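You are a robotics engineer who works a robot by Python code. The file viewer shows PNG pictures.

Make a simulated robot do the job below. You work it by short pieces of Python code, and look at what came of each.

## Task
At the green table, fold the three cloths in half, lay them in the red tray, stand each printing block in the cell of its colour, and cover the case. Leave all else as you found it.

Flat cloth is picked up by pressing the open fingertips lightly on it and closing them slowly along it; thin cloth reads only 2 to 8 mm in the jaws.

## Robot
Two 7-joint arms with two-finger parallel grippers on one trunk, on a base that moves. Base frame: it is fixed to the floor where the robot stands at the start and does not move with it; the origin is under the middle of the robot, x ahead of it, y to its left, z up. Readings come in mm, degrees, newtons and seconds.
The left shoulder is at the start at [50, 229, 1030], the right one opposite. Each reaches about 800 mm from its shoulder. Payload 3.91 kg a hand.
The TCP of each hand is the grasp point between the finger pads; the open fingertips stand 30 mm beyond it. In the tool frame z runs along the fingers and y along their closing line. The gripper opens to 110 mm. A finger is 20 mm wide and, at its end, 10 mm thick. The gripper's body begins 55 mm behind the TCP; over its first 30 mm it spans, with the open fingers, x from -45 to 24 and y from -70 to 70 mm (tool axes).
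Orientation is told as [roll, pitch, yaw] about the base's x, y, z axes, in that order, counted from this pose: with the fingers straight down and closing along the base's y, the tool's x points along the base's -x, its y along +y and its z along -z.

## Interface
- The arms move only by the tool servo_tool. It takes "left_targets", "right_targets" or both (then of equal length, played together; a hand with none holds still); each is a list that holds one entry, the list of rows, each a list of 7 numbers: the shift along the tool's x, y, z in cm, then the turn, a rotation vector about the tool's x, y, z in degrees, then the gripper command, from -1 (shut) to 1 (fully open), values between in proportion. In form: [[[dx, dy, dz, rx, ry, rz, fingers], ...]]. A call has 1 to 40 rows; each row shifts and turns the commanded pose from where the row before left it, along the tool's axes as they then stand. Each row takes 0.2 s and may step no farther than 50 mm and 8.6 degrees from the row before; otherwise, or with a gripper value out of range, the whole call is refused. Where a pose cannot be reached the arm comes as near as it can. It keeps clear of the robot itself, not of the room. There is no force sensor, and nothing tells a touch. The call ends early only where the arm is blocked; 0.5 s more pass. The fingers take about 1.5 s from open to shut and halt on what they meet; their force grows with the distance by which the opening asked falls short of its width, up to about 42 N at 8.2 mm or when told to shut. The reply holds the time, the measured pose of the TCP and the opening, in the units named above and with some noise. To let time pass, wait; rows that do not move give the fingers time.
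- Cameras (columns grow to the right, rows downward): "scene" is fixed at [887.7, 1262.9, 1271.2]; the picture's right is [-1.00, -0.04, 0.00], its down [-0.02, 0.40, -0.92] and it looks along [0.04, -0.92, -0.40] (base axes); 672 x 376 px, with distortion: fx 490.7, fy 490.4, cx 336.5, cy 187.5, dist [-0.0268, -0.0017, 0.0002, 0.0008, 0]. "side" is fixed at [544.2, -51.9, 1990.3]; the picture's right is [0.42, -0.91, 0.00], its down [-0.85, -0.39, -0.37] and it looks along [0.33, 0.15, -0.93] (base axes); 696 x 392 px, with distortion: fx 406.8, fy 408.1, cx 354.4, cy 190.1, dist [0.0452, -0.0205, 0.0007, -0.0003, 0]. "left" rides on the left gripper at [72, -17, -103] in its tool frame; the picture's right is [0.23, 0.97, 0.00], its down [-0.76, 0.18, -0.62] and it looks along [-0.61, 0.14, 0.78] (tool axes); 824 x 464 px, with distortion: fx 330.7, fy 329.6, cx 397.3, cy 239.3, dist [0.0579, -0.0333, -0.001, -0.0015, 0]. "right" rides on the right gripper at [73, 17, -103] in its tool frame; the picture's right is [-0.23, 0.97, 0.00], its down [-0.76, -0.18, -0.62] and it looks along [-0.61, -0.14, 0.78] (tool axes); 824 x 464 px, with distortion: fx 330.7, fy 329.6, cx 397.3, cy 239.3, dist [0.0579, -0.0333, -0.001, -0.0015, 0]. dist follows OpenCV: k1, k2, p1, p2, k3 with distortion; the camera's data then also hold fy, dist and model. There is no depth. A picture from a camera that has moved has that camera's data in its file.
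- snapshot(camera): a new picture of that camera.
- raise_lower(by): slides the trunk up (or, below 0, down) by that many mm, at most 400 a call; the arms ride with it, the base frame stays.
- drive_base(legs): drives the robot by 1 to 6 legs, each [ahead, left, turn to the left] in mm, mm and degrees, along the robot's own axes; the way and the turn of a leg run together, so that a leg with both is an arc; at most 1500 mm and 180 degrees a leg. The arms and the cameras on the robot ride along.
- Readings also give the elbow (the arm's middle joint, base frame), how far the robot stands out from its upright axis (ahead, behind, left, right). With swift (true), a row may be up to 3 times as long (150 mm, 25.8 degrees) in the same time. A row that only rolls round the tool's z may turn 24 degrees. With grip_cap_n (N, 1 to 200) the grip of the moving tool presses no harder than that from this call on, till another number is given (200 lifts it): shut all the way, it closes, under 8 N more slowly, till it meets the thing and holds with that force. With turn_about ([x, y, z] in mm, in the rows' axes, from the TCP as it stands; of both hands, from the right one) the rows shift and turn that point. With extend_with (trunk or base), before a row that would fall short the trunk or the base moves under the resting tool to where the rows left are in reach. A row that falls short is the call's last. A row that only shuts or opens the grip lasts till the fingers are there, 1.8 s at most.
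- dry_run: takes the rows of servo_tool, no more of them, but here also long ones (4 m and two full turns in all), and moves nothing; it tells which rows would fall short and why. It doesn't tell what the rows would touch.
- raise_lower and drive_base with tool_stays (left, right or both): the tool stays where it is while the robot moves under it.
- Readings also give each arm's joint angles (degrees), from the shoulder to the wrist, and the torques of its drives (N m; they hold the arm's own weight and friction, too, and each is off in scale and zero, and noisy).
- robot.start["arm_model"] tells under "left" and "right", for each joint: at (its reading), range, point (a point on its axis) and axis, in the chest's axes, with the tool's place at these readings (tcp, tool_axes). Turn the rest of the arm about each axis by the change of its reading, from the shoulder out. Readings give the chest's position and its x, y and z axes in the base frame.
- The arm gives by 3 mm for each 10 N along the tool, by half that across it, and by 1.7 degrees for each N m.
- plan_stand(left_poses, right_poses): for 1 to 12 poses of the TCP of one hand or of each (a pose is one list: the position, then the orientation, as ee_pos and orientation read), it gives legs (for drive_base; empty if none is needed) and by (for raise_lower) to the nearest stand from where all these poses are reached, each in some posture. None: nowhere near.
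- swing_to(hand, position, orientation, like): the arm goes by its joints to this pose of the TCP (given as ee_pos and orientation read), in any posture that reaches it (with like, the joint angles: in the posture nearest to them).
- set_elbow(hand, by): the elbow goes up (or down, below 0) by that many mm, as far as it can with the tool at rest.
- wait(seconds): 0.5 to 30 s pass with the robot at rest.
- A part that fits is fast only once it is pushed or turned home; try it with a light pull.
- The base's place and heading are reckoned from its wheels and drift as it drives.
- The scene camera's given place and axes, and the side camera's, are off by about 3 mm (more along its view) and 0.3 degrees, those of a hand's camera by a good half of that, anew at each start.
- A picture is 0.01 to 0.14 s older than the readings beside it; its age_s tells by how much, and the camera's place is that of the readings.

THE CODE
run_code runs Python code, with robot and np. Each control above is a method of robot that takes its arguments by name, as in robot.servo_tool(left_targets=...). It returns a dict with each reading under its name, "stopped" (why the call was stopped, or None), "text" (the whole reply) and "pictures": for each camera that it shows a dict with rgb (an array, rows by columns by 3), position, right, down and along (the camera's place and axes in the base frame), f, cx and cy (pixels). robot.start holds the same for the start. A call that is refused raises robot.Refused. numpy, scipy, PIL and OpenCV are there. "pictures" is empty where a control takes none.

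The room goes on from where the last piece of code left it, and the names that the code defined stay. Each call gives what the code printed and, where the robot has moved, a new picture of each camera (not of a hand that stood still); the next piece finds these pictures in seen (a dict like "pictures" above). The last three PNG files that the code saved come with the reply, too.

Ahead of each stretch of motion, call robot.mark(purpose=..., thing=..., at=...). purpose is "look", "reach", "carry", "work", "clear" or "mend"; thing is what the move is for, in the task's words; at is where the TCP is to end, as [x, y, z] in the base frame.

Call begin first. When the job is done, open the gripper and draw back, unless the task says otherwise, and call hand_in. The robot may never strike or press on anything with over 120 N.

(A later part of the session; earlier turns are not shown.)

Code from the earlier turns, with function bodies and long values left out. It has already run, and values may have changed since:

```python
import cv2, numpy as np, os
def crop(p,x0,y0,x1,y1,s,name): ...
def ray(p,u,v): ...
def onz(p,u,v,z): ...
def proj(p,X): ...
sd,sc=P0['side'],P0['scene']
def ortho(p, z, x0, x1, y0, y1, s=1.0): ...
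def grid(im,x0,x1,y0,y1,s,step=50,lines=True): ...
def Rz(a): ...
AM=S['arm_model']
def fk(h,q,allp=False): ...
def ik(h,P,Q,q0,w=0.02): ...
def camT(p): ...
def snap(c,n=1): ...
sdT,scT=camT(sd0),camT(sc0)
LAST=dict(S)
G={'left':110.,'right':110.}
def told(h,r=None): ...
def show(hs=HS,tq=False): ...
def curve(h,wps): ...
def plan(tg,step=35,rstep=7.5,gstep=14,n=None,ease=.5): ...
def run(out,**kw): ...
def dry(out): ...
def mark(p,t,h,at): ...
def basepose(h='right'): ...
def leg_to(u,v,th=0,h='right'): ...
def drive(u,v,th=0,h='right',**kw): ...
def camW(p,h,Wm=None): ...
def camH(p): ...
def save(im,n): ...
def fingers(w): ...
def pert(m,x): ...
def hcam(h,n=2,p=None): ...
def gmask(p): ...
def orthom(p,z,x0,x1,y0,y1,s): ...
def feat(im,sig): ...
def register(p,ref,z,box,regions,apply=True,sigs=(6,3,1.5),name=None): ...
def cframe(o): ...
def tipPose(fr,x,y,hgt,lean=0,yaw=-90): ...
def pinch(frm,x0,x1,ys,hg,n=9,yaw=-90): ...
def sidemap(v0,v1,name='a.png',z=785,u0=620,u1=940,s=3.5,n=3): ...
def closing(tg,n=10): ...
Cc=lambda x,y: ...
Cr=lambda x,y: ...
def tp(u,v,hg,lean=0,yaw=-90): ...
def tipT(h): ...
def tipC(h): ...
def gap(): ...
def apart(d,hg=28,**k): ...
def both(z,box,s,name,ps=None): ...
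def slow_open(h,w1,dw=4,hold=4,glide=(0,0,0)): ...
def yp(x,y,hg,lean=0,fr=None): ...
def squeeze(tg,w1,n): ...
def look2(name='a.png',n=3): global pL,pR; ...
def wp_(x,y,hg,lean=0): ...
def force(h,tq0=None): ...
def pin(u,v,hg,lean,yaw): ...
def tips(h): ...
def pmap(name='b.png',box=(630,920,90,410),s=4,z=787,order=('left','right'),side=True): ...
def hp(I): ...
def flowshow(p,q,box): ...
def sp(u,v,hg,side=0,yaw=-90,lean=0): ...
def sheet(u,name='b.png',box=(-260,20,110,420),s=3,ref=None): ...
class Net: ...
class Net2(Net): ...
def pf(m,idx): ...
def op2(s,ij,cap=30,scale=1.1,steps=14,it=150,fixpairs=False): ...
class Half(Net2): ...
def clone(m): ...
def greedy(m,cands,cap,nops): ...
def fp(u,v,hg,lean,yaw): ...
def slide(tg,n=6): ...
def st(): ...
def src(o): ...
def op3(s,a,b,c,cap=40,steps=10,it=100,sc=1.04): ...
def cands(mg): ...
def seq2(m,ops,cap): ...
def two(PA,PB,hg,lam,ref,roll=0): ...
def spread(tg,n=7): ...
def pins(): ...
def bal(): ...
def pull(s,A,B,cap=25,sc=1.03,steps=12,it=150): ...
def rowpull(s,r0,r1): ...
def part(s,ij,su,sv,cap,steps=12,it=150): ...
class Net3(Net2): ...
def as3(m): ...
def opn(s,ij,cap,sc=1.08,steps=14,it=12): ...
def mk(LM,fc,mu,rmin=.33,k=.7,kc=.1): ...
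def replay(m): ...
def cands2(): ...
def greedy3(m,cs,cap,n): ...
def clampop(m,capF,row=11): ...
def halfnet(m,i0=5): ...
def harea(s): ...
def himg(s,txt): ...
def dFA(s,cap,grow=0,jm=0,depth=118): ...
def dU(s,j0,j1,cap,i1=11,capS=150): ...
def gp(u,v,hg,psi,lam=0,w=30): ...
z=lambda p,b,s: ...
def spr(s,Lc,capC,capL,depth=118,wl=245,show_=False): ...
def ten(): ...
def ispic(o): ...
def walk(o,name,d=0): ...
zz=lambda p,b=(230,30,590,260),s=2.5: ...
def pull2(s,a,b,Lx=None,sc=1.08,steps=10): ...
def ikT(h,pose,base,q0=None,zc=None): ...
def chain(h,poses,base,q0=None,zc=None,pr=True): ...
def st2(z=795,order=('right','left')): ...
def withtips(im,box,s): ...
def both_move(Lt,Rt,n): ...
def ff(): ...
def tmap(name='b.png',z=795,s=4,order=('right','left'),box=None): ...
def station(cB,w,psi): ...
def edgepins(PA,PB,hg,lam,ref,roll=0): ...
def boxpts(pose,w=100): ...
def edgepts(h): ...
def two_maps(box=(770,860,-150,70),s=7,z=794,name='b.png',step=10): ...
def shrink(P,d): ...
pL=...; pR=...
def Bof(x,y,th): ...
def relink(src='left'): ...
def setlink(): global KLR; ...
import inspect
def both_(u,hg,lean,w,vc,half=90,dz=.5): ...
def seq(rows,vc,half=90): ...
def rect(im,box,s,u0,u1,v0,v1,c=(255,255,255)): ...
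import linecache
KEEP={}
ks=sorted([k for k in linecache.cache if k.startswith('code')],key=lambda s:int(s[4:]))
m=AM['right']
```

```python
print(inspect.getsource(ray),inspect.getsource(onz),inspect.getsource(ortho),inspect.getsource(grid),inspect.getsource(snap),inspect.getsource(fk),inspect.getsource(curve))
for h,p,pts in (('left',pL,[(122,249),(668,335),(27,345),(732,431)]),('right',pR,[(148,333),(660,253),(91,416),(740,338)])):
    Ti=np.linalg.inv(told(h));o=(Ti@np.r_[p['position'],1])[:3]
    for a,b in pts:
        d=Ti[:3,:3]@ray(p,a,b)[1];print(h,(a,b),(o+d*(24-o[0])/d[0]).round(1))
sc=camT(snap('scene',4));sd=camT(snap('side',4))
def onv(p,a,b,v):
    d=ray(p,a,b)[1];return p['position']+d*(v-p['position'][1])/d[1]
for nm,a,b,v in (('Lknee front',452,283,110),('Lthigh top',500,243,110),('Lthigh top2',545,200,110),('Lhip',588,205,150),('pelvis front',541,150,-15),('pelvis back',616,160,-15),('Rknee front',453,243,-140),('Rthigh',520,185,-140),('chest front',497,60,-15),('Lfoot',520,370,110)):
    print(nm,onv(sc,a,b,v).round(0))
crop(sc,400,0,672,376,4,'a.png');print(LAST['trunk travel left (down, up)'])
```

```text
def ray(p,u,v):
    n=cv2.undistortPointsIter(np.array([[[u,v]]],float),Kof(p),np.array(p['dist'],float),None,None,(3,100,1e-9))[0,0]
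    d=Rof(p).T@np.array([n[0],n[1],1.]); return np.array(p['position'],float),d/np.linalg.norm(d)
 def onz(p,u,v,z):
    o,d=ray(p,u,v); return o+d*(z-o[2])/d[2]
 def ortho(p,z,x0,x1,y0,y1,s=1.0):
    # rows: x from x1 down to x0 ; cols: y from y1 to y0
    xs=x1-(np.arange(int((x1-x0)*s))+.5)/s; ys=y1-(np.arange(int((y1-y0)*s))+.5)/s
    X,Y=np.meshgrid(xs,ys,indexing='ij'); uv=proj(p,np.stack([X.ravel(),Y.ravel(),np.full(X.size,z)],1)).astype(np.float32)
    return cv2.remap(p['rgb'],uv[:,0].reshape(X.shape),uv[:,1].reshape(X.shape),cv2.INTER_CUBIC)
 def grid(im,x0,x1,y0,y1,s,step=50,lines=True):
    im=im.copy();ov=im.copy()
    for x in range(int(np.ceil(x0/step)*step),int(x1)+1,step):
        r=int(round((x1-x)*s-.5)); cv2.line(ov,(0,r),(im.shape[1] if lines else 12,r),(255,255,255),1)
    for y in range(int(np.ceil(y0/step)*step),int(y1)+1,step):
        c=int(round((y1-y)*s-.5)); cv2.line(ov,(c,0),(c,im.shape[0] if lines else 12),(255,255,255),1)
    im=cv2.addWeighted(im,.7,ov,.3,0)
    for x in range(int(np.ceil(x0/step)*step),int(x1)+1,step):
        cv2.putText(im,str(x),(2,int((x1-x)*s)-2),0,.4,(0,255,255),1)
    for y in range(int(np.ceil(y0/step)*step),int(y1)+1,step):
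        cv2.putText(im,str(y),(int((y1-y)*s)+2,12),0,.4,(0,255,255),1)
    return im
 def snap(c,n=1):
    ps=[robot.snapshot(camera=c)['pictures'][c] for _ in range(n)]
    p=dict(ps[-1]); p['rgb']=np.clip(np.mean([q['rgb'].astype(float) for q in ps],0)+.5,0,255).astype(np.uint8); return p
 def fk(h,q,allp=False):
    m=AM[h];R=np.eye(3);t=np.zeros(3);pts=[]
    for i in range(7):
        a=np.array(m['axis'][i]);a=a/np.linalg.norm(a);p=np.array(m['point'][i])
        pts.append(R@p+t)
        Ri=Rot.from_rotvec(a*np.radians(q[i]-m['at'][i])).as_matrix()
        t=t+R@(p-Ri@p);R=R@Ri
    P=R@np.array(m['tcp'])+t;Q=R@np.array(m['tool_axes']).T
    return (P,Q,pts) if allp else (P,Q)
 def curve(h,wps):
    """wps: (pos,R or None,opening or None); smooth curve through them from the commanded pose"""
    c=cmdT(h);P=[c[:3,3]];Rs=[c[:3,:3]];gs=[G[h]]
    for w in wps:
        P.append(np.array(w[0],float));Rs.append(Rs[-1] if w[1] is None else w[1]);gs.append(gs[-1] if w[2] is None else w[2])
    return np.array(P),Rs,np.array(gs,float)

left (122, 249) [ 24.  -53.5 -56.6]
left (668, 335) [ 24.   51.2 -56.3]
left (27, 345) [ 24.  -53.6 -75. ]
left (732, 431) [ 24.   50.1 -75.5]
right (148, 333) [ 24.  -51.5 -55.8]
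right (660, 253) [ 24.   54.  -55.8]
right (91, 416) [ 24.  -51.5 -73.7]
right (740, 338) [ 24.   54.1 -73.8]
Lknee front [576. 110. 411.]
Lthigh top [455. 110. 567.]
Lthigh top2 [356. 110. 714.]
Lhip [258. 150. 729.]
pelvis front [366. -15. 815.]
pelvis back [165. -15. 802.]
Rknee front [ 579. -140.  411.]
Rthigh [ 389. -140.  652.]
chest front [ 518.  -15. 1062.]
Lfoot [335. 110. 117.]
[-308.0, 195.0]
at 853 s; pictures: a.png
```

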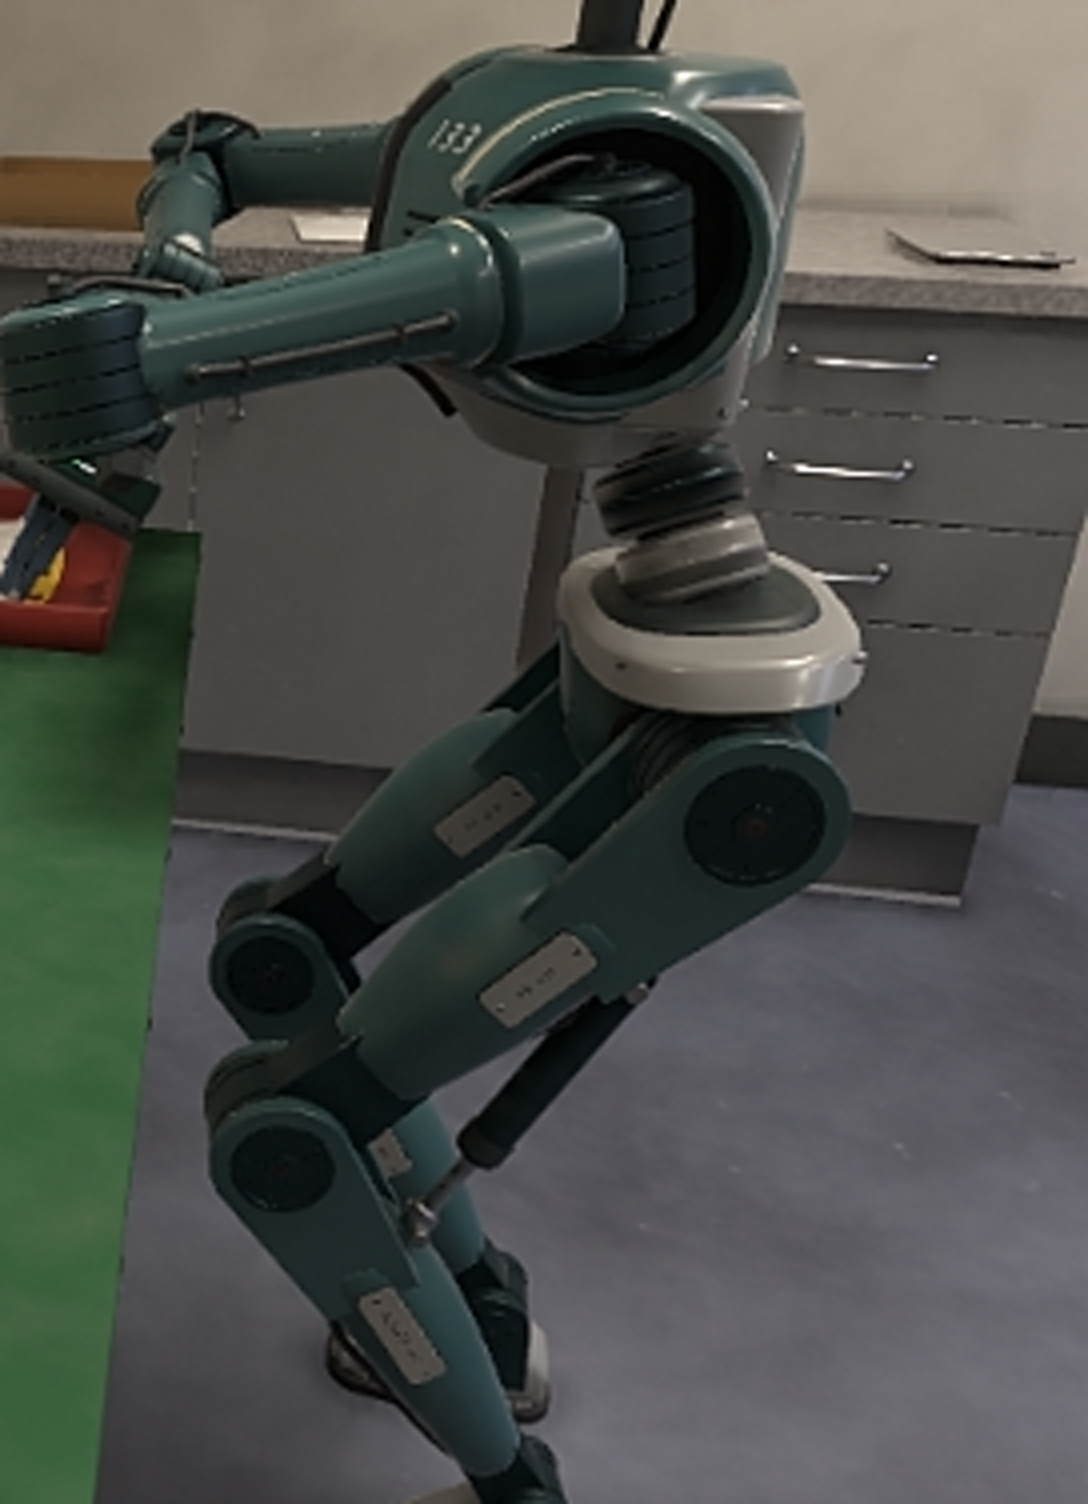

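```python
mark('clear','white cloth','right',[769,-128,945])
x=757
o=seq([(x,23.5,26,7),(x,26,26,14),(x-7,45,24,22),(x-5,82,10,26)],-57)
o['left'].append(gp(690,319,130,-59,0,32));o['right'].append(gp(769,-128,130,-119,0,32))
pl=plan(o,step=30,gstep=7);r=dry(pl)
if 'every row' in r['text']:
    run(pl);show();look2();tmap('b.png',z=799,s=3.5,box=(660,920,-230,120))
```

```text
17 rows: every row is in reach
left T [689.4 319.6 944.4] rpy [  0.   -0.2 -59.1] lag [-0.6  0.6 -0.6] w 31.1 q [ 81.   82.3 -73.4 128.6  93.9 -96.5 -13.5] elb [ 466.  519. 1098.] 
right T [ 769.  -129.1  943.5] rpy [   0.    -0.1 -118.9] lag [ 0.  -1.1 -1.5] w 31.5 q [ 93.2  38.7 -87.8 112.9 -86.   93.   14.9] elb [ 677. -415. 1117.] 
t 856.6 chest [ 362.3  -15.7 1101.7]
at 857 s; pictures: scene, right, left, side, a.png, b.png
```

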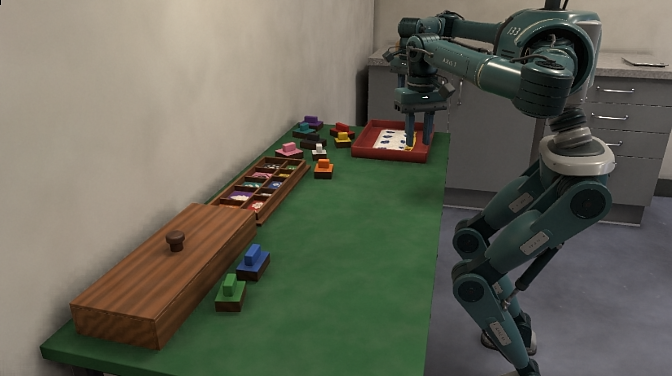

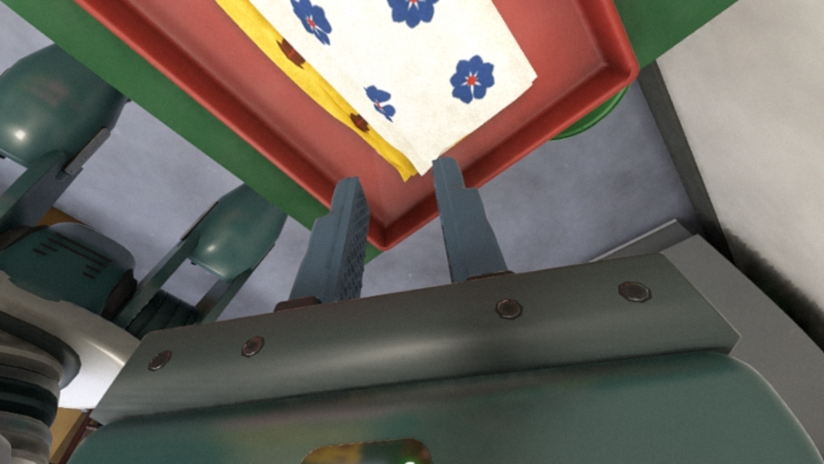

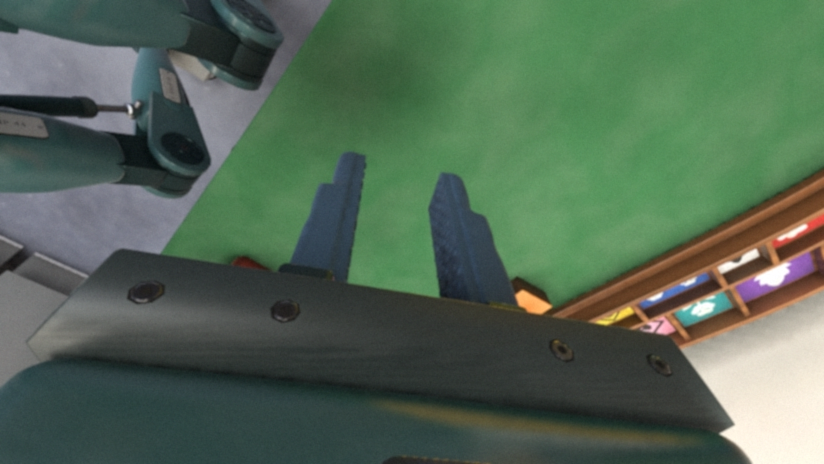

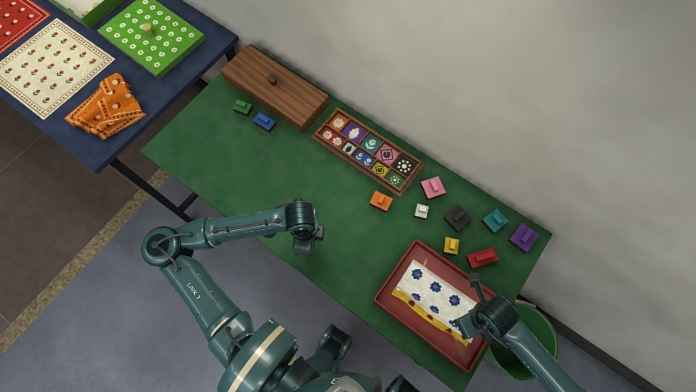

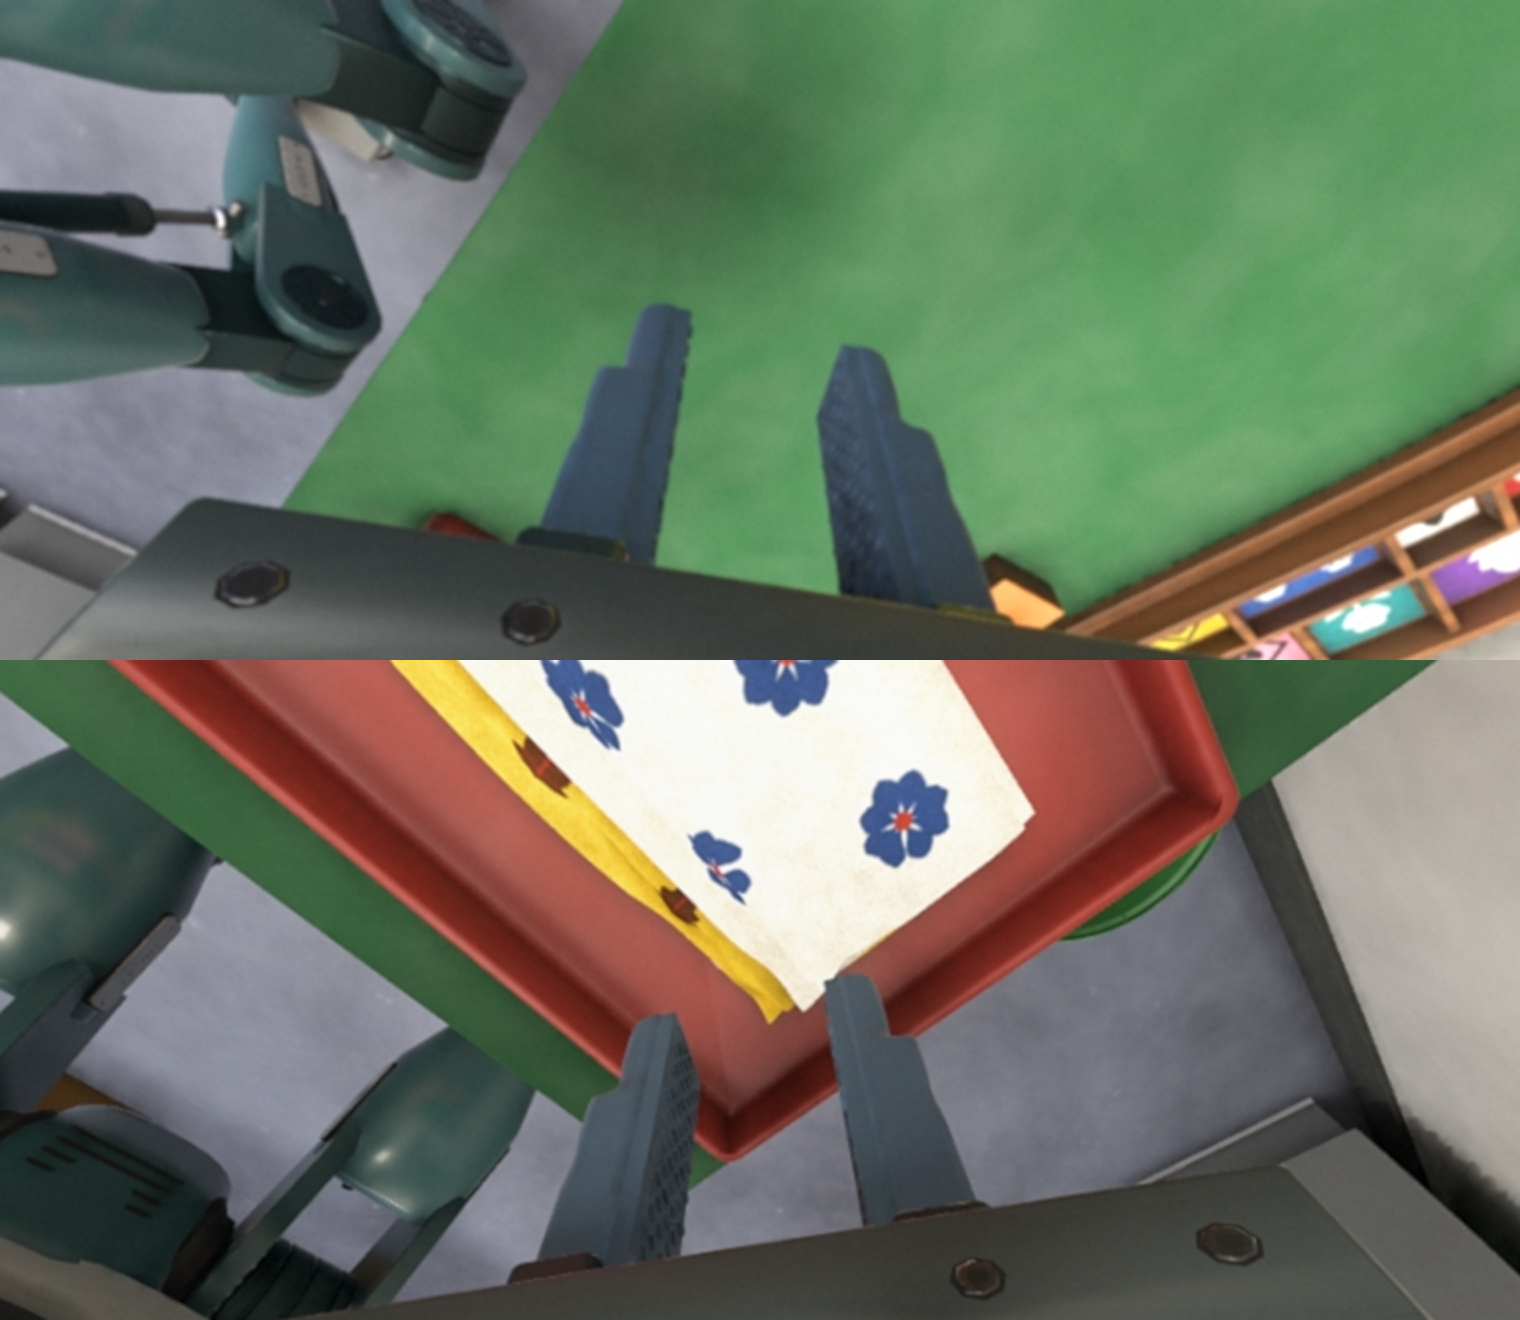

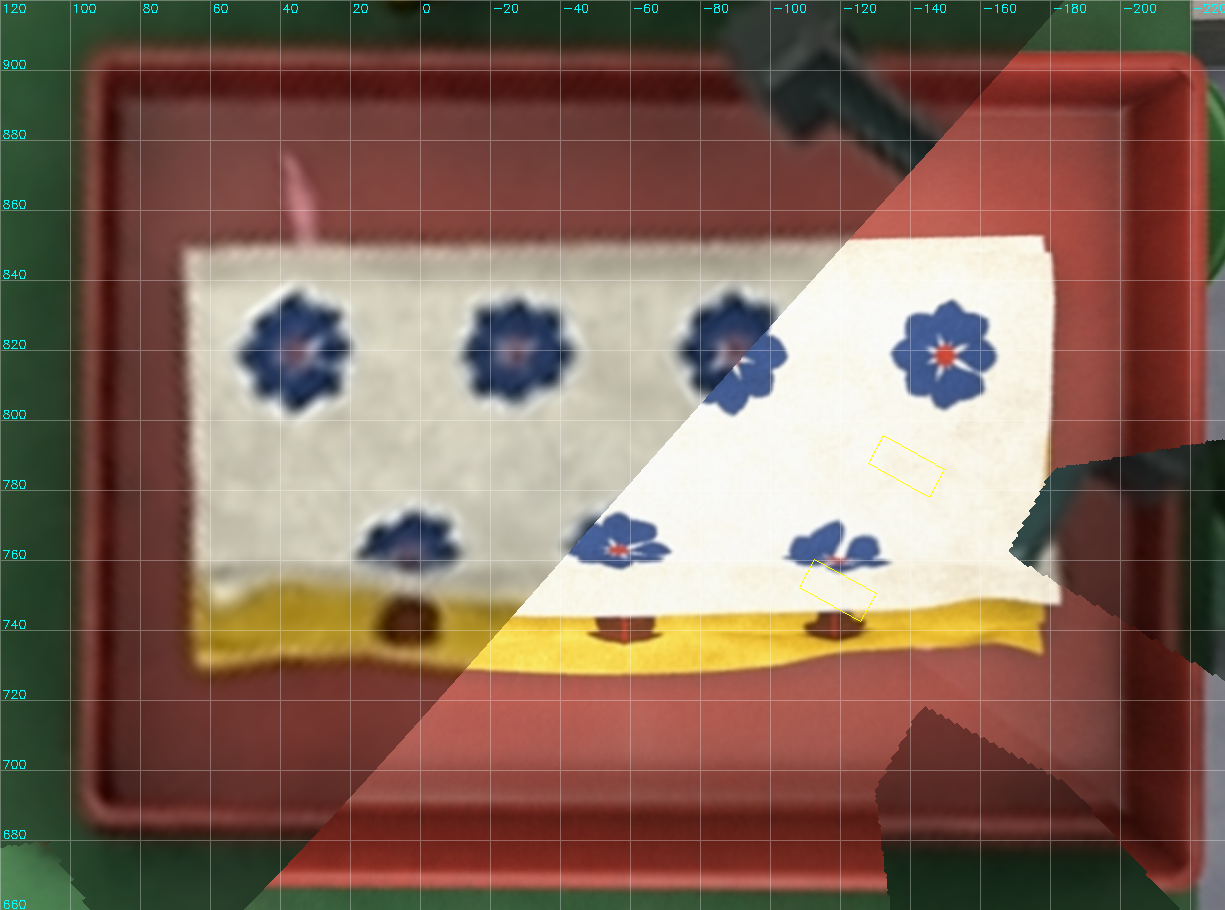

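```python
BL={'orange':(941,247,-170),'white':(987,128,-70),'pink':(1075,141,-125),'black':(1034,27,-15),'yellow':(948,-1,-153),'red':(971,-93,-37),'teal':(1094,-68,-108),'purple':(1099,-161,-183)}
CE={'orange':(1086,524),'purple':(1086,458),'teal':(1086,390),'pink':(1086,325),'black':(1086,256),'red':(1029,506),'white':(1029,436),'blue':(1029,377),'yellow':(1029,313),'green':(1029,254)}
LAM={'orange':-10,'white':-10,'pink':-15,'black':0,'yellow':-10,'red':0,'teal':-20,'purple':-25}
base=(480,350,28)
def wd(h,pose,base,zc=1095):
    sg=1 if h=='left' else -1;S=np.r_[base[:2],zc]+Rz(base[2])@np.array([50,229*sg,0]);return round(float(np.linalg.norm(pose[0]-190*pose[1][:,2]-S)))
for c,(u,v,ps) in BL.items():
    a=gp(u,v,26,ps,LAM[c]);b=gp(*CE[c],35,-90,LAM[c])
    q0=np.array(LAST['right_joint angles'],float);q,_,_=ikT('right',b,base,q0);qb=q
    for t in np.linspace(0,1,6)[1:]:
        p_=gp(CE[c][0]+(u-CE[c][0])*t,CE[c][1]+(v-CE[c][1])*t,35,-90+(ps+90)*t,LAM[c]);q,e1,e2=ikT('right',p_,base,q)
    print(c,'cell',wd('right',b,base),qb.round(0),'pick',wd('right',a,base),q.round(0),round(e1,1),round(e2,1))
```

```text
orange cell 555 [ 83.  21. -89.  57. -90.  77. -27.] pick 288 [  79.   77.  -91.  132. -109.   80.   74.] 0.0 0.0
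white cell 461 [ 83.  42. -90.  90. -93.  76. -15.] pick 382 [ 80.  94. -91. 110. -84.  75. -67.] 0.0 0.0
pink cell 468 [ 80.  59. -87.  87. -86.  72. -35.] pick 423 [ 78.  87. -88. 100. -89.  65. -15.] 0.0 0.0
black cell 465 [ 85.  61. -93.  88. -92.  82. -34.] pick 432 [  84.   95.  -95.   98.  -91.   80. -134.] 0.0 0.0
yellow cell 414 [ 83.  63. -91. 102. -91.  74. -24.] pick 346 [ 80. 119. -96. 119. -93.  65.   1.] 0.0 0.0
red cell 522 [ 85.  22. -93.  70. -93.  84. -14.] pick 435 [  85.  113.  -97.   97.  -89.   78. -131.] 0.0 0.0
teal cell 481 [ 79.  51. -85.  84. -86.  68. -32.] pick 543 [ 73.  93. -88.  63. -62.  73. -81.] 0.0 0.0
purple cell 499 [ 77.  43. -83.  78. -86.  65. -30.] pick 504 [ 72. 105. -92.  77. -81.  47.   1.] 0.0 0.0
at 857 s; pictures: none, as the robot has not moved
```

```python
mark('reach','orange printing block','right',[893,440,945])
r=drive(480,350,28,h='left');relink('left');show();print(r['stopped']);look2()
box=(900,1190,180,620);save(grid(ortho(camW(pR,'right'),808,*box,3.5),*box,3.5,20),'b.png')
```

```text
STOPPED: stopped in leg 1: the robot was blocked (the scanner: something stands in the base's way); the commanded pose is now the measured one
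leg [205.9 328.7  27.2] -> [464.5 236.8  20.5]
left T [658.7 662.8 944.5] rpy [  0.1  -0.2 -39.4] lag [0. 0. 0.] w 31.1 q [ 81.   82.3 -73.4 128.6  93.9 -96.5 -13.4] elb [ 382.  776. 1098.] 
right T [884.7 267.2 943.6] rpy [  0.   -0.1 -99.2] lag [0. 0. 0.] w 31.5 q [ 93.2  38.7 -87.8 112.9 -86.   93.   14.8] elb [ 894.  -32. 1117.] 
t 863.5 chest [ 463.3  236.8 1101.7]
stopped in leg 1: the robot was blocked (the scanner: something stands in the base's way); the commanded pose is now the measured one
at 863 s; pictures: scene, right, left, side, a.png, b.png
```

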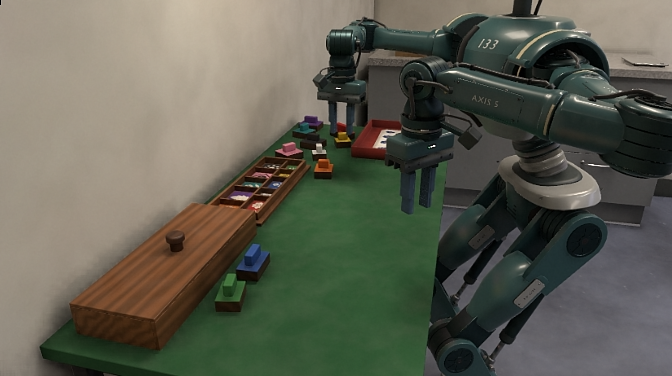

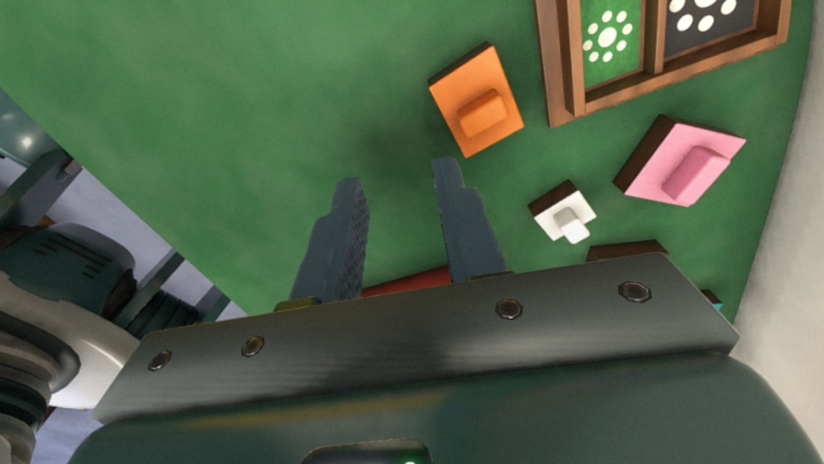

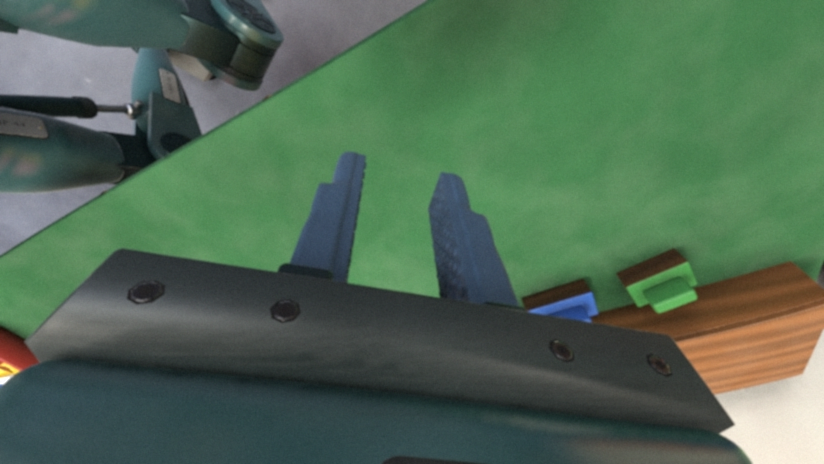

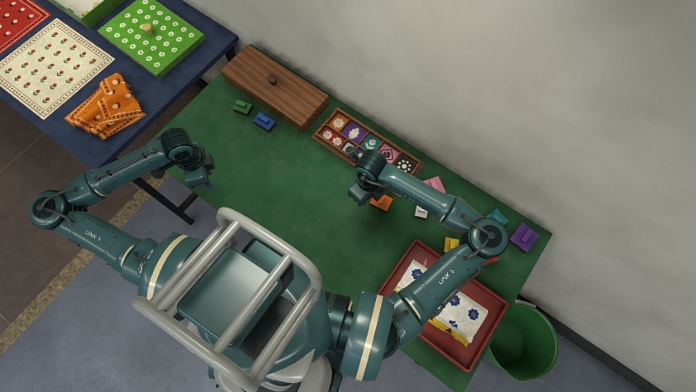

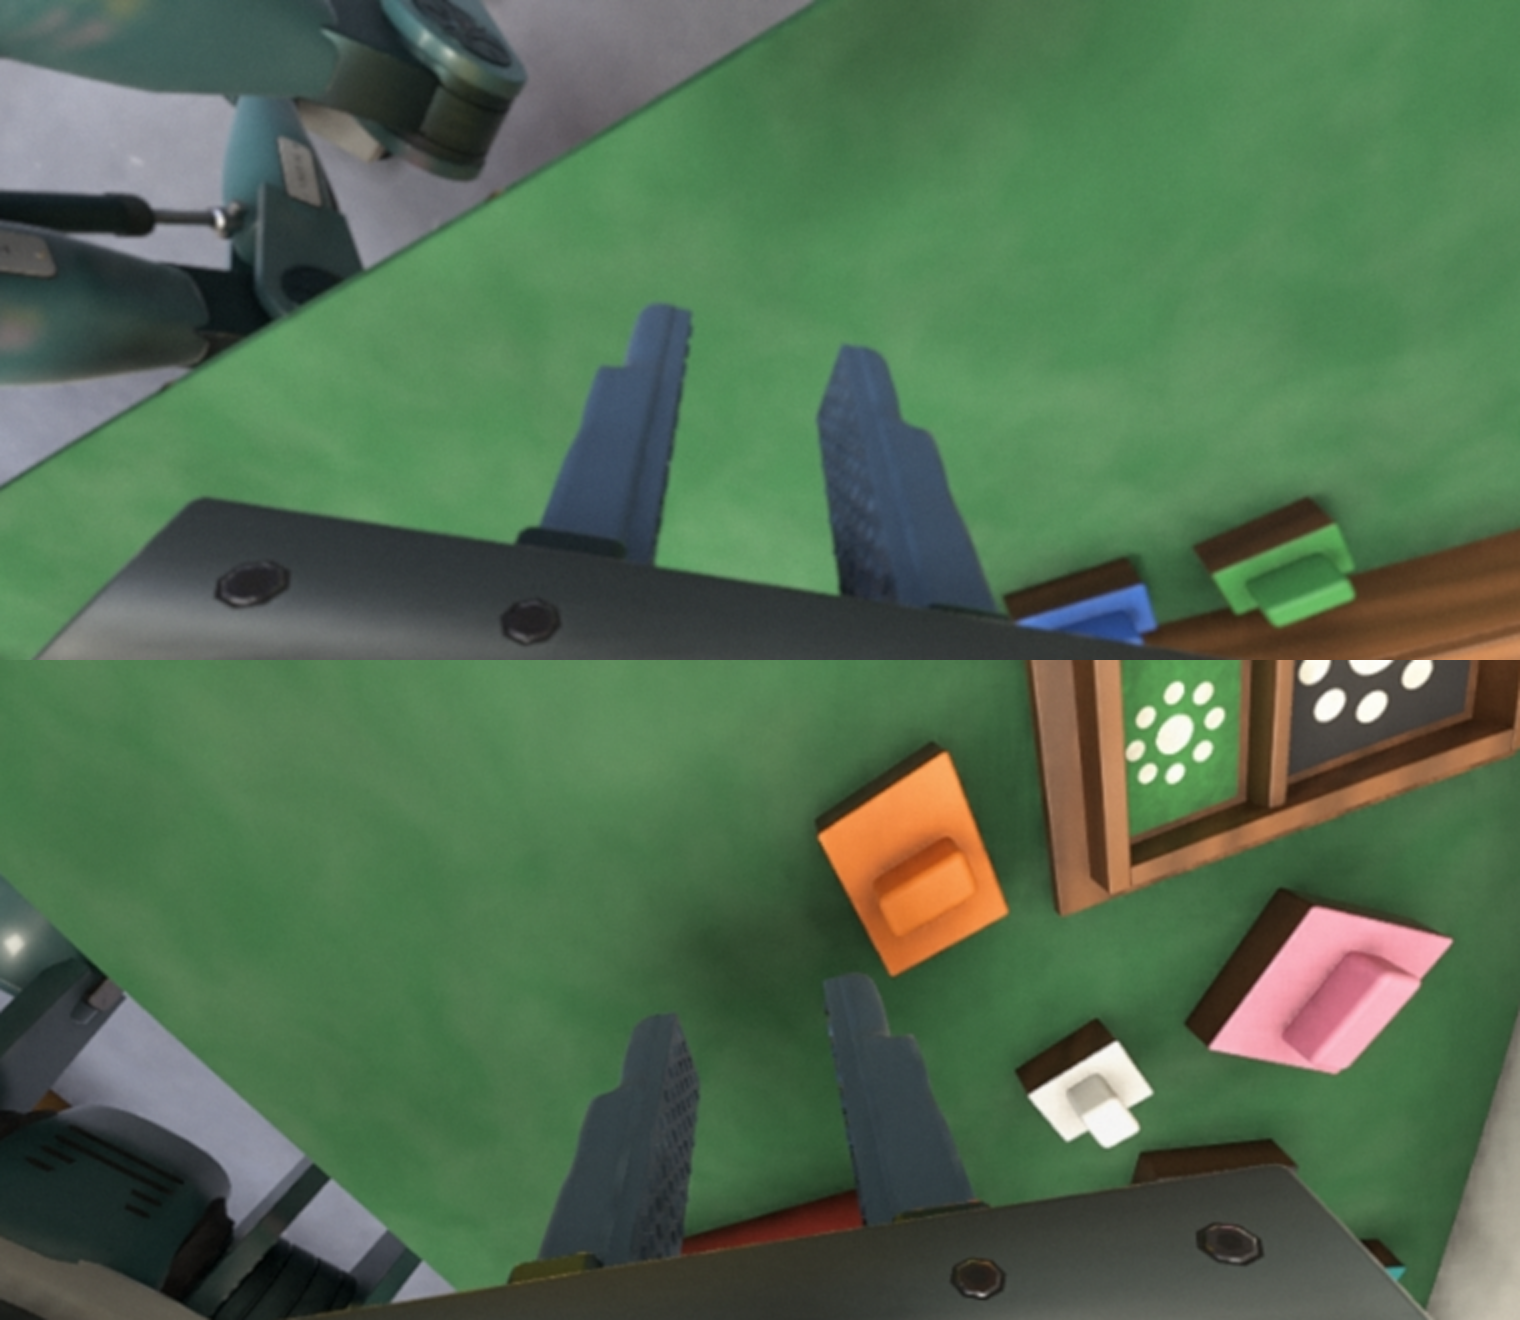

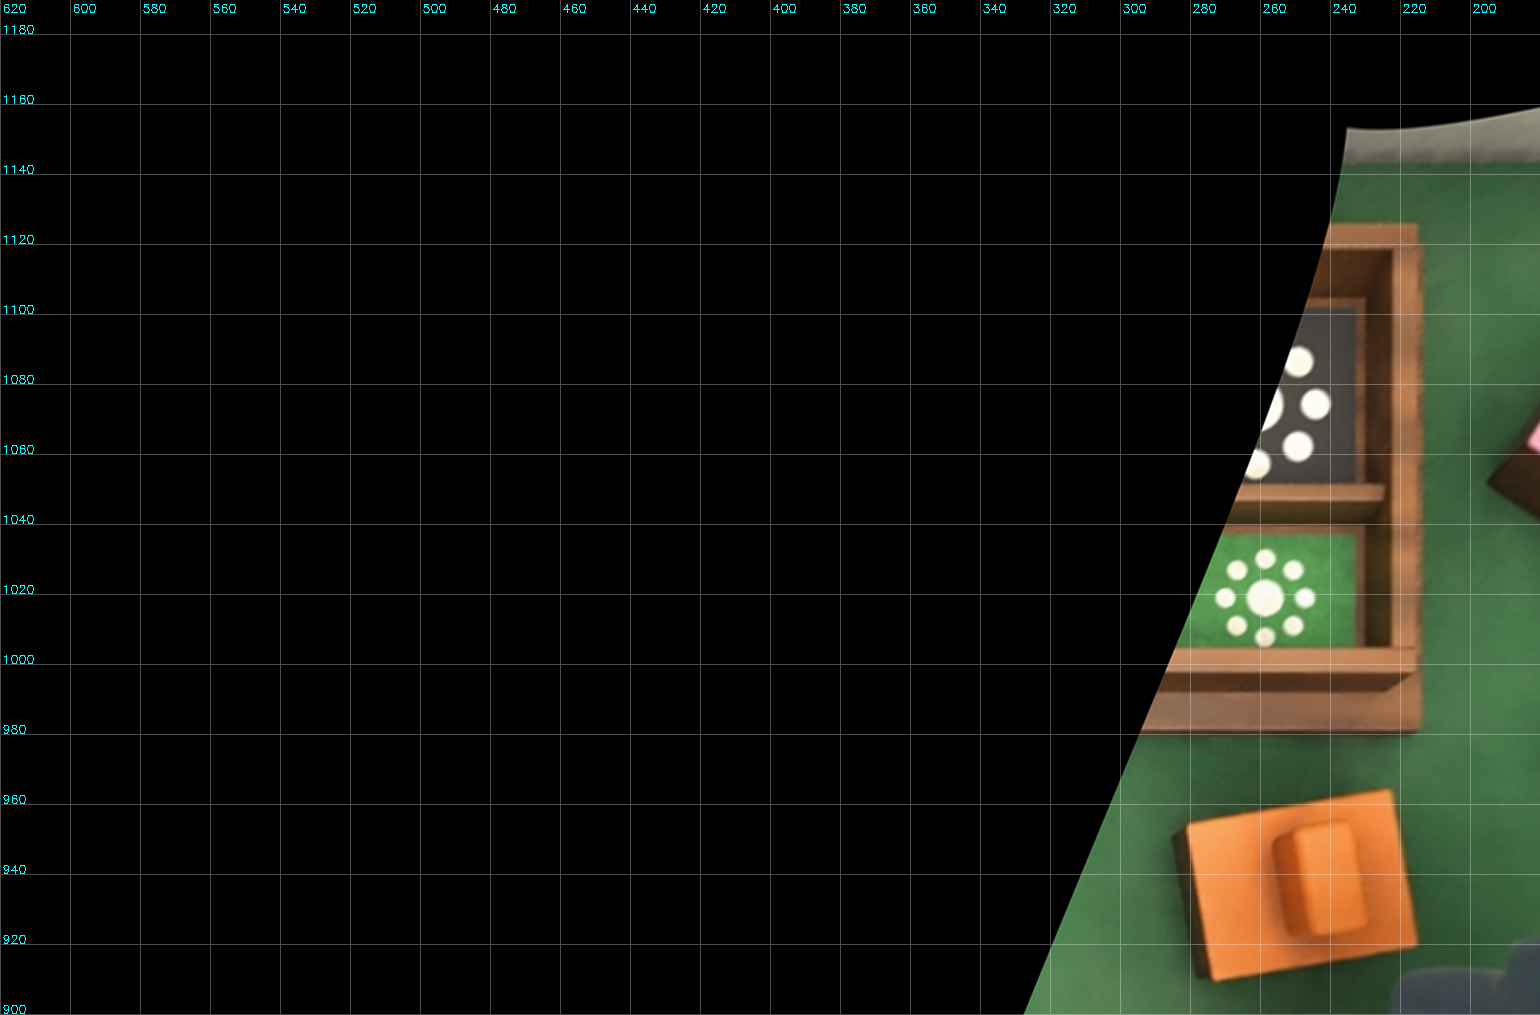

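```python
print(r['text']);KEEP['o_R']=camW(pR,'right')
sp=robot.start['pictures']
save(np.vstack([cv2.resize(np.clip((sp[k]['rgb']/255.)**.6*255,0,255).astype(np.uint8),None,fx=1.8,fy=1.8,interpolation=cv2.INTER_CUBIC) for k in('left','right')]),'a.png')
for k in('left','right'):print(camT(sp[k])['position'],camT(sp[k])['along'])
```

```text
clock: 863.5
left_ee_pos: [781.6, 511.6, 938.5]
left_orientation: [0.1, -0.2, -50.5]
left_width: 31.1
left_joint angles: [81.0, 82.3, -73.4, 128.6, 93.9, -96.5, -13.4]
left_joint torques: [6.83, 0.58, 4.45, 0.03, 0.0, -0.2, 0.26]
left_elbow: [532.0, 676.0, 1092.1]
right_ee_pos: [927.5, 74.1, 937.5]
right_orientation: [0.0, -0.1, -111.1]
right_width: 31.5
right_joint angles: [93.2, 38.7, -87.8, 112.9, -86.0, 93.0, 14.8]
right_joint torques: [9.52, -0.5, 5.16, -0.36, -0.04, 0.11, 0.03]
right_elbow: [875.0, -220.9, 1111.0]
trunk travel left (down, up): [-316.0, 187.0]
robot x, y, heading: [507.5, 130.4, 9.3]
stands out: [480.0, 300.0, 600.0, 460.0]
chest position: [508.9, 131.1, 1095.6]
chest axes: [[0.9867, 0.1627, 0.0], [-0.1627, 0.9867, 0.0], [0.0, 0.0, 1.0]]
stopped in leg 1: the robot was blocked (the scanner: something stands in the base's way); the commanded pose is now the measured one
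[ 397.8  170.2 1098.5] [ 0.6  0.3 -0.8]
[ 311.4 -161.9 1082.5] [ 0.6 -0.  -0.8]
at 863 s; pictures: a.png
```

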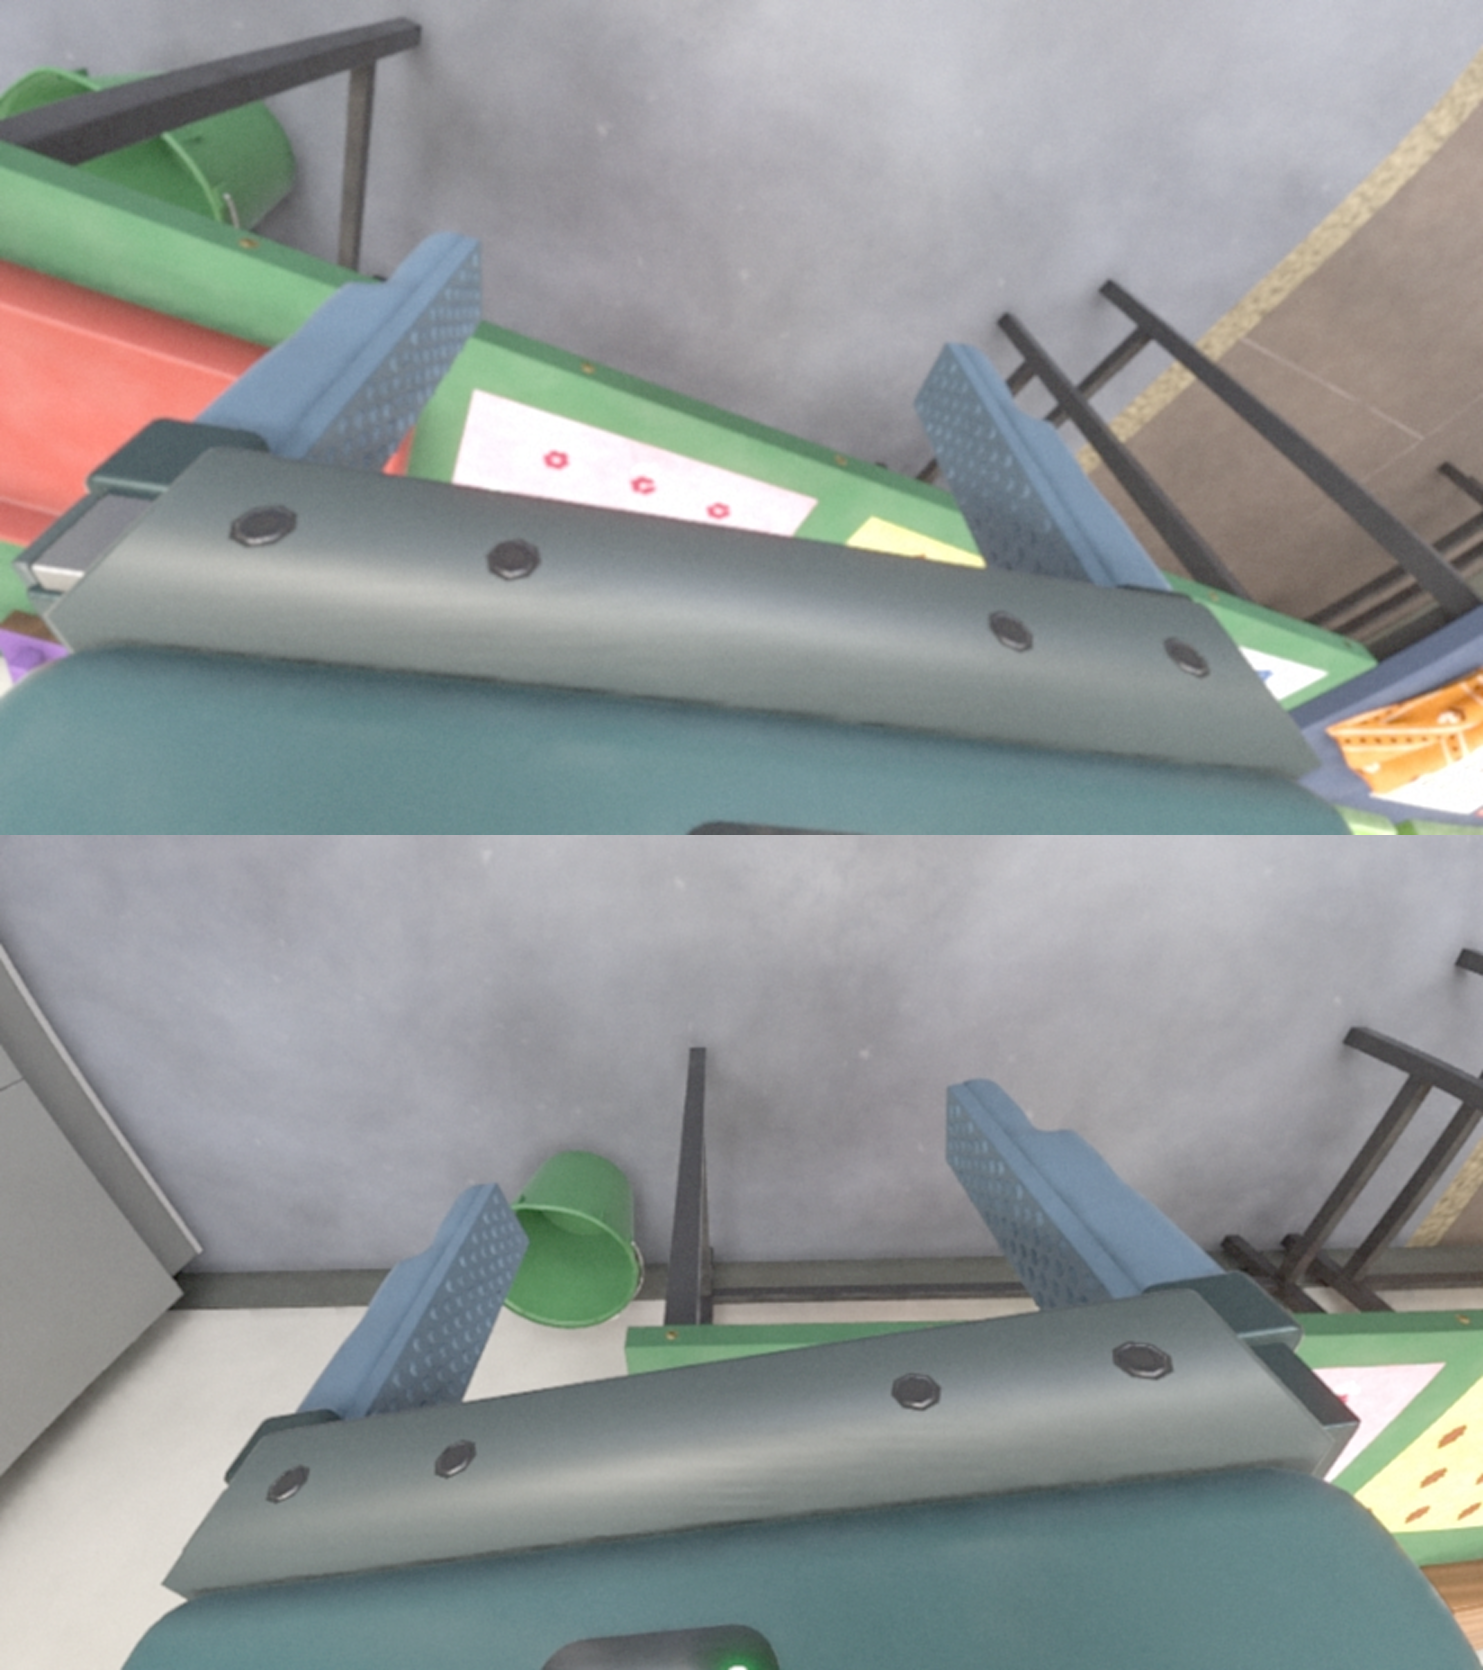

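```python
crop(pR,500,0,824,160,5.5,'a.png')
crop(KEEP['w_R'],620,150,824,370,6,'b.png')
box=(960,1170,180,600);save(grid(ortho(sdT,800,*box,4),*box,4,20,False),'c.png')
base=basepose();print(base)
LAM.update(purple=-33,teal=-25,red=-25,white=-15,pink=-20,black=0,yellow=-10)
for c,(u,v,ps) in BL.items():
    a=gp(u,v,26,ps,LAM[c]);b=gp(*CE[c],35,-90,LAM[c])
    q0=np.array(LAST['right_joint angles'],float);q,e0,_=ikT('right',b,base,q0);qb=q
    for t in np.linspace(0,1,6)[1:]:
        p_=gp(CE[c][0]+(u-CE[c][0])*t,CE[c][1]+(v-CE[c][1])*t,35,-90+(ps+90)*t,LAM[c]);q,e1,e2=ikT('right',p_,base,q)
    print(c,'cell',wd('right',b,base),qb.round(0),round(e0,1),'pick',wd('right',a,base),q.round(0),round(e1,1),round(e2,1))
```

```text
(np.float64(463.32223205561314), np.float64(236.78664510312424), np.float64(21.242635292879157))
orange cell 666 [ 84. -17. -84.   8. -91.  73. -45.] 39.1 pick 375 [ 82. -10. -93.   2. -93.  95.  25.] 165.7 21.9
white cell 555 [ 82.  12. -88.  57. -91.  73. -24.] 0.0 pick 421 [ 79.  66. -87. 101. -83.  75. -56.] 0.0 0.0
pink cell 539 [ 80.  29. -84.  64. -87.  71. -37.] 0.0 pick 447 [ 77.  62. -85.  94. -96.  64.  -2.] 0.0 0.0
black cell 541 [ 85.  29. -92.  63. -92.  84. -34.] 0.0 pick 446 [  85.   69.  -94.   94.  -92.   82. -118.] 0.0 0.0
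yellow cell 498 [ 83.  32. -89.  78. -91.  77. -22.] 0.0 pick 333 [  80.   91.  -91.  122. -101.   71.   27.] 0.0 0.0
red cell 577 [ 80.   3. -84.  46. -88.  65. -30.] 0.0 pick 497 [  70.   82.  -80.   79.  -70.   94. -126.] 0.0 0.0
teal cell 560 [ 79.  21. -82.  55. -86.  67. -38.] 0.0 pick 518 [ 69.  79. -78.  72. -69.  69. -64.] 0.0 0.0
purple cell 582 [ 77.  11. -78.  43. -83.  62. -44.] 0.0 pick 443 [  65.   94.  -82.   95. -110.   44.   36.] 0.0 0.0
at 863 s; pictures: a.png, b.png, c.png
```

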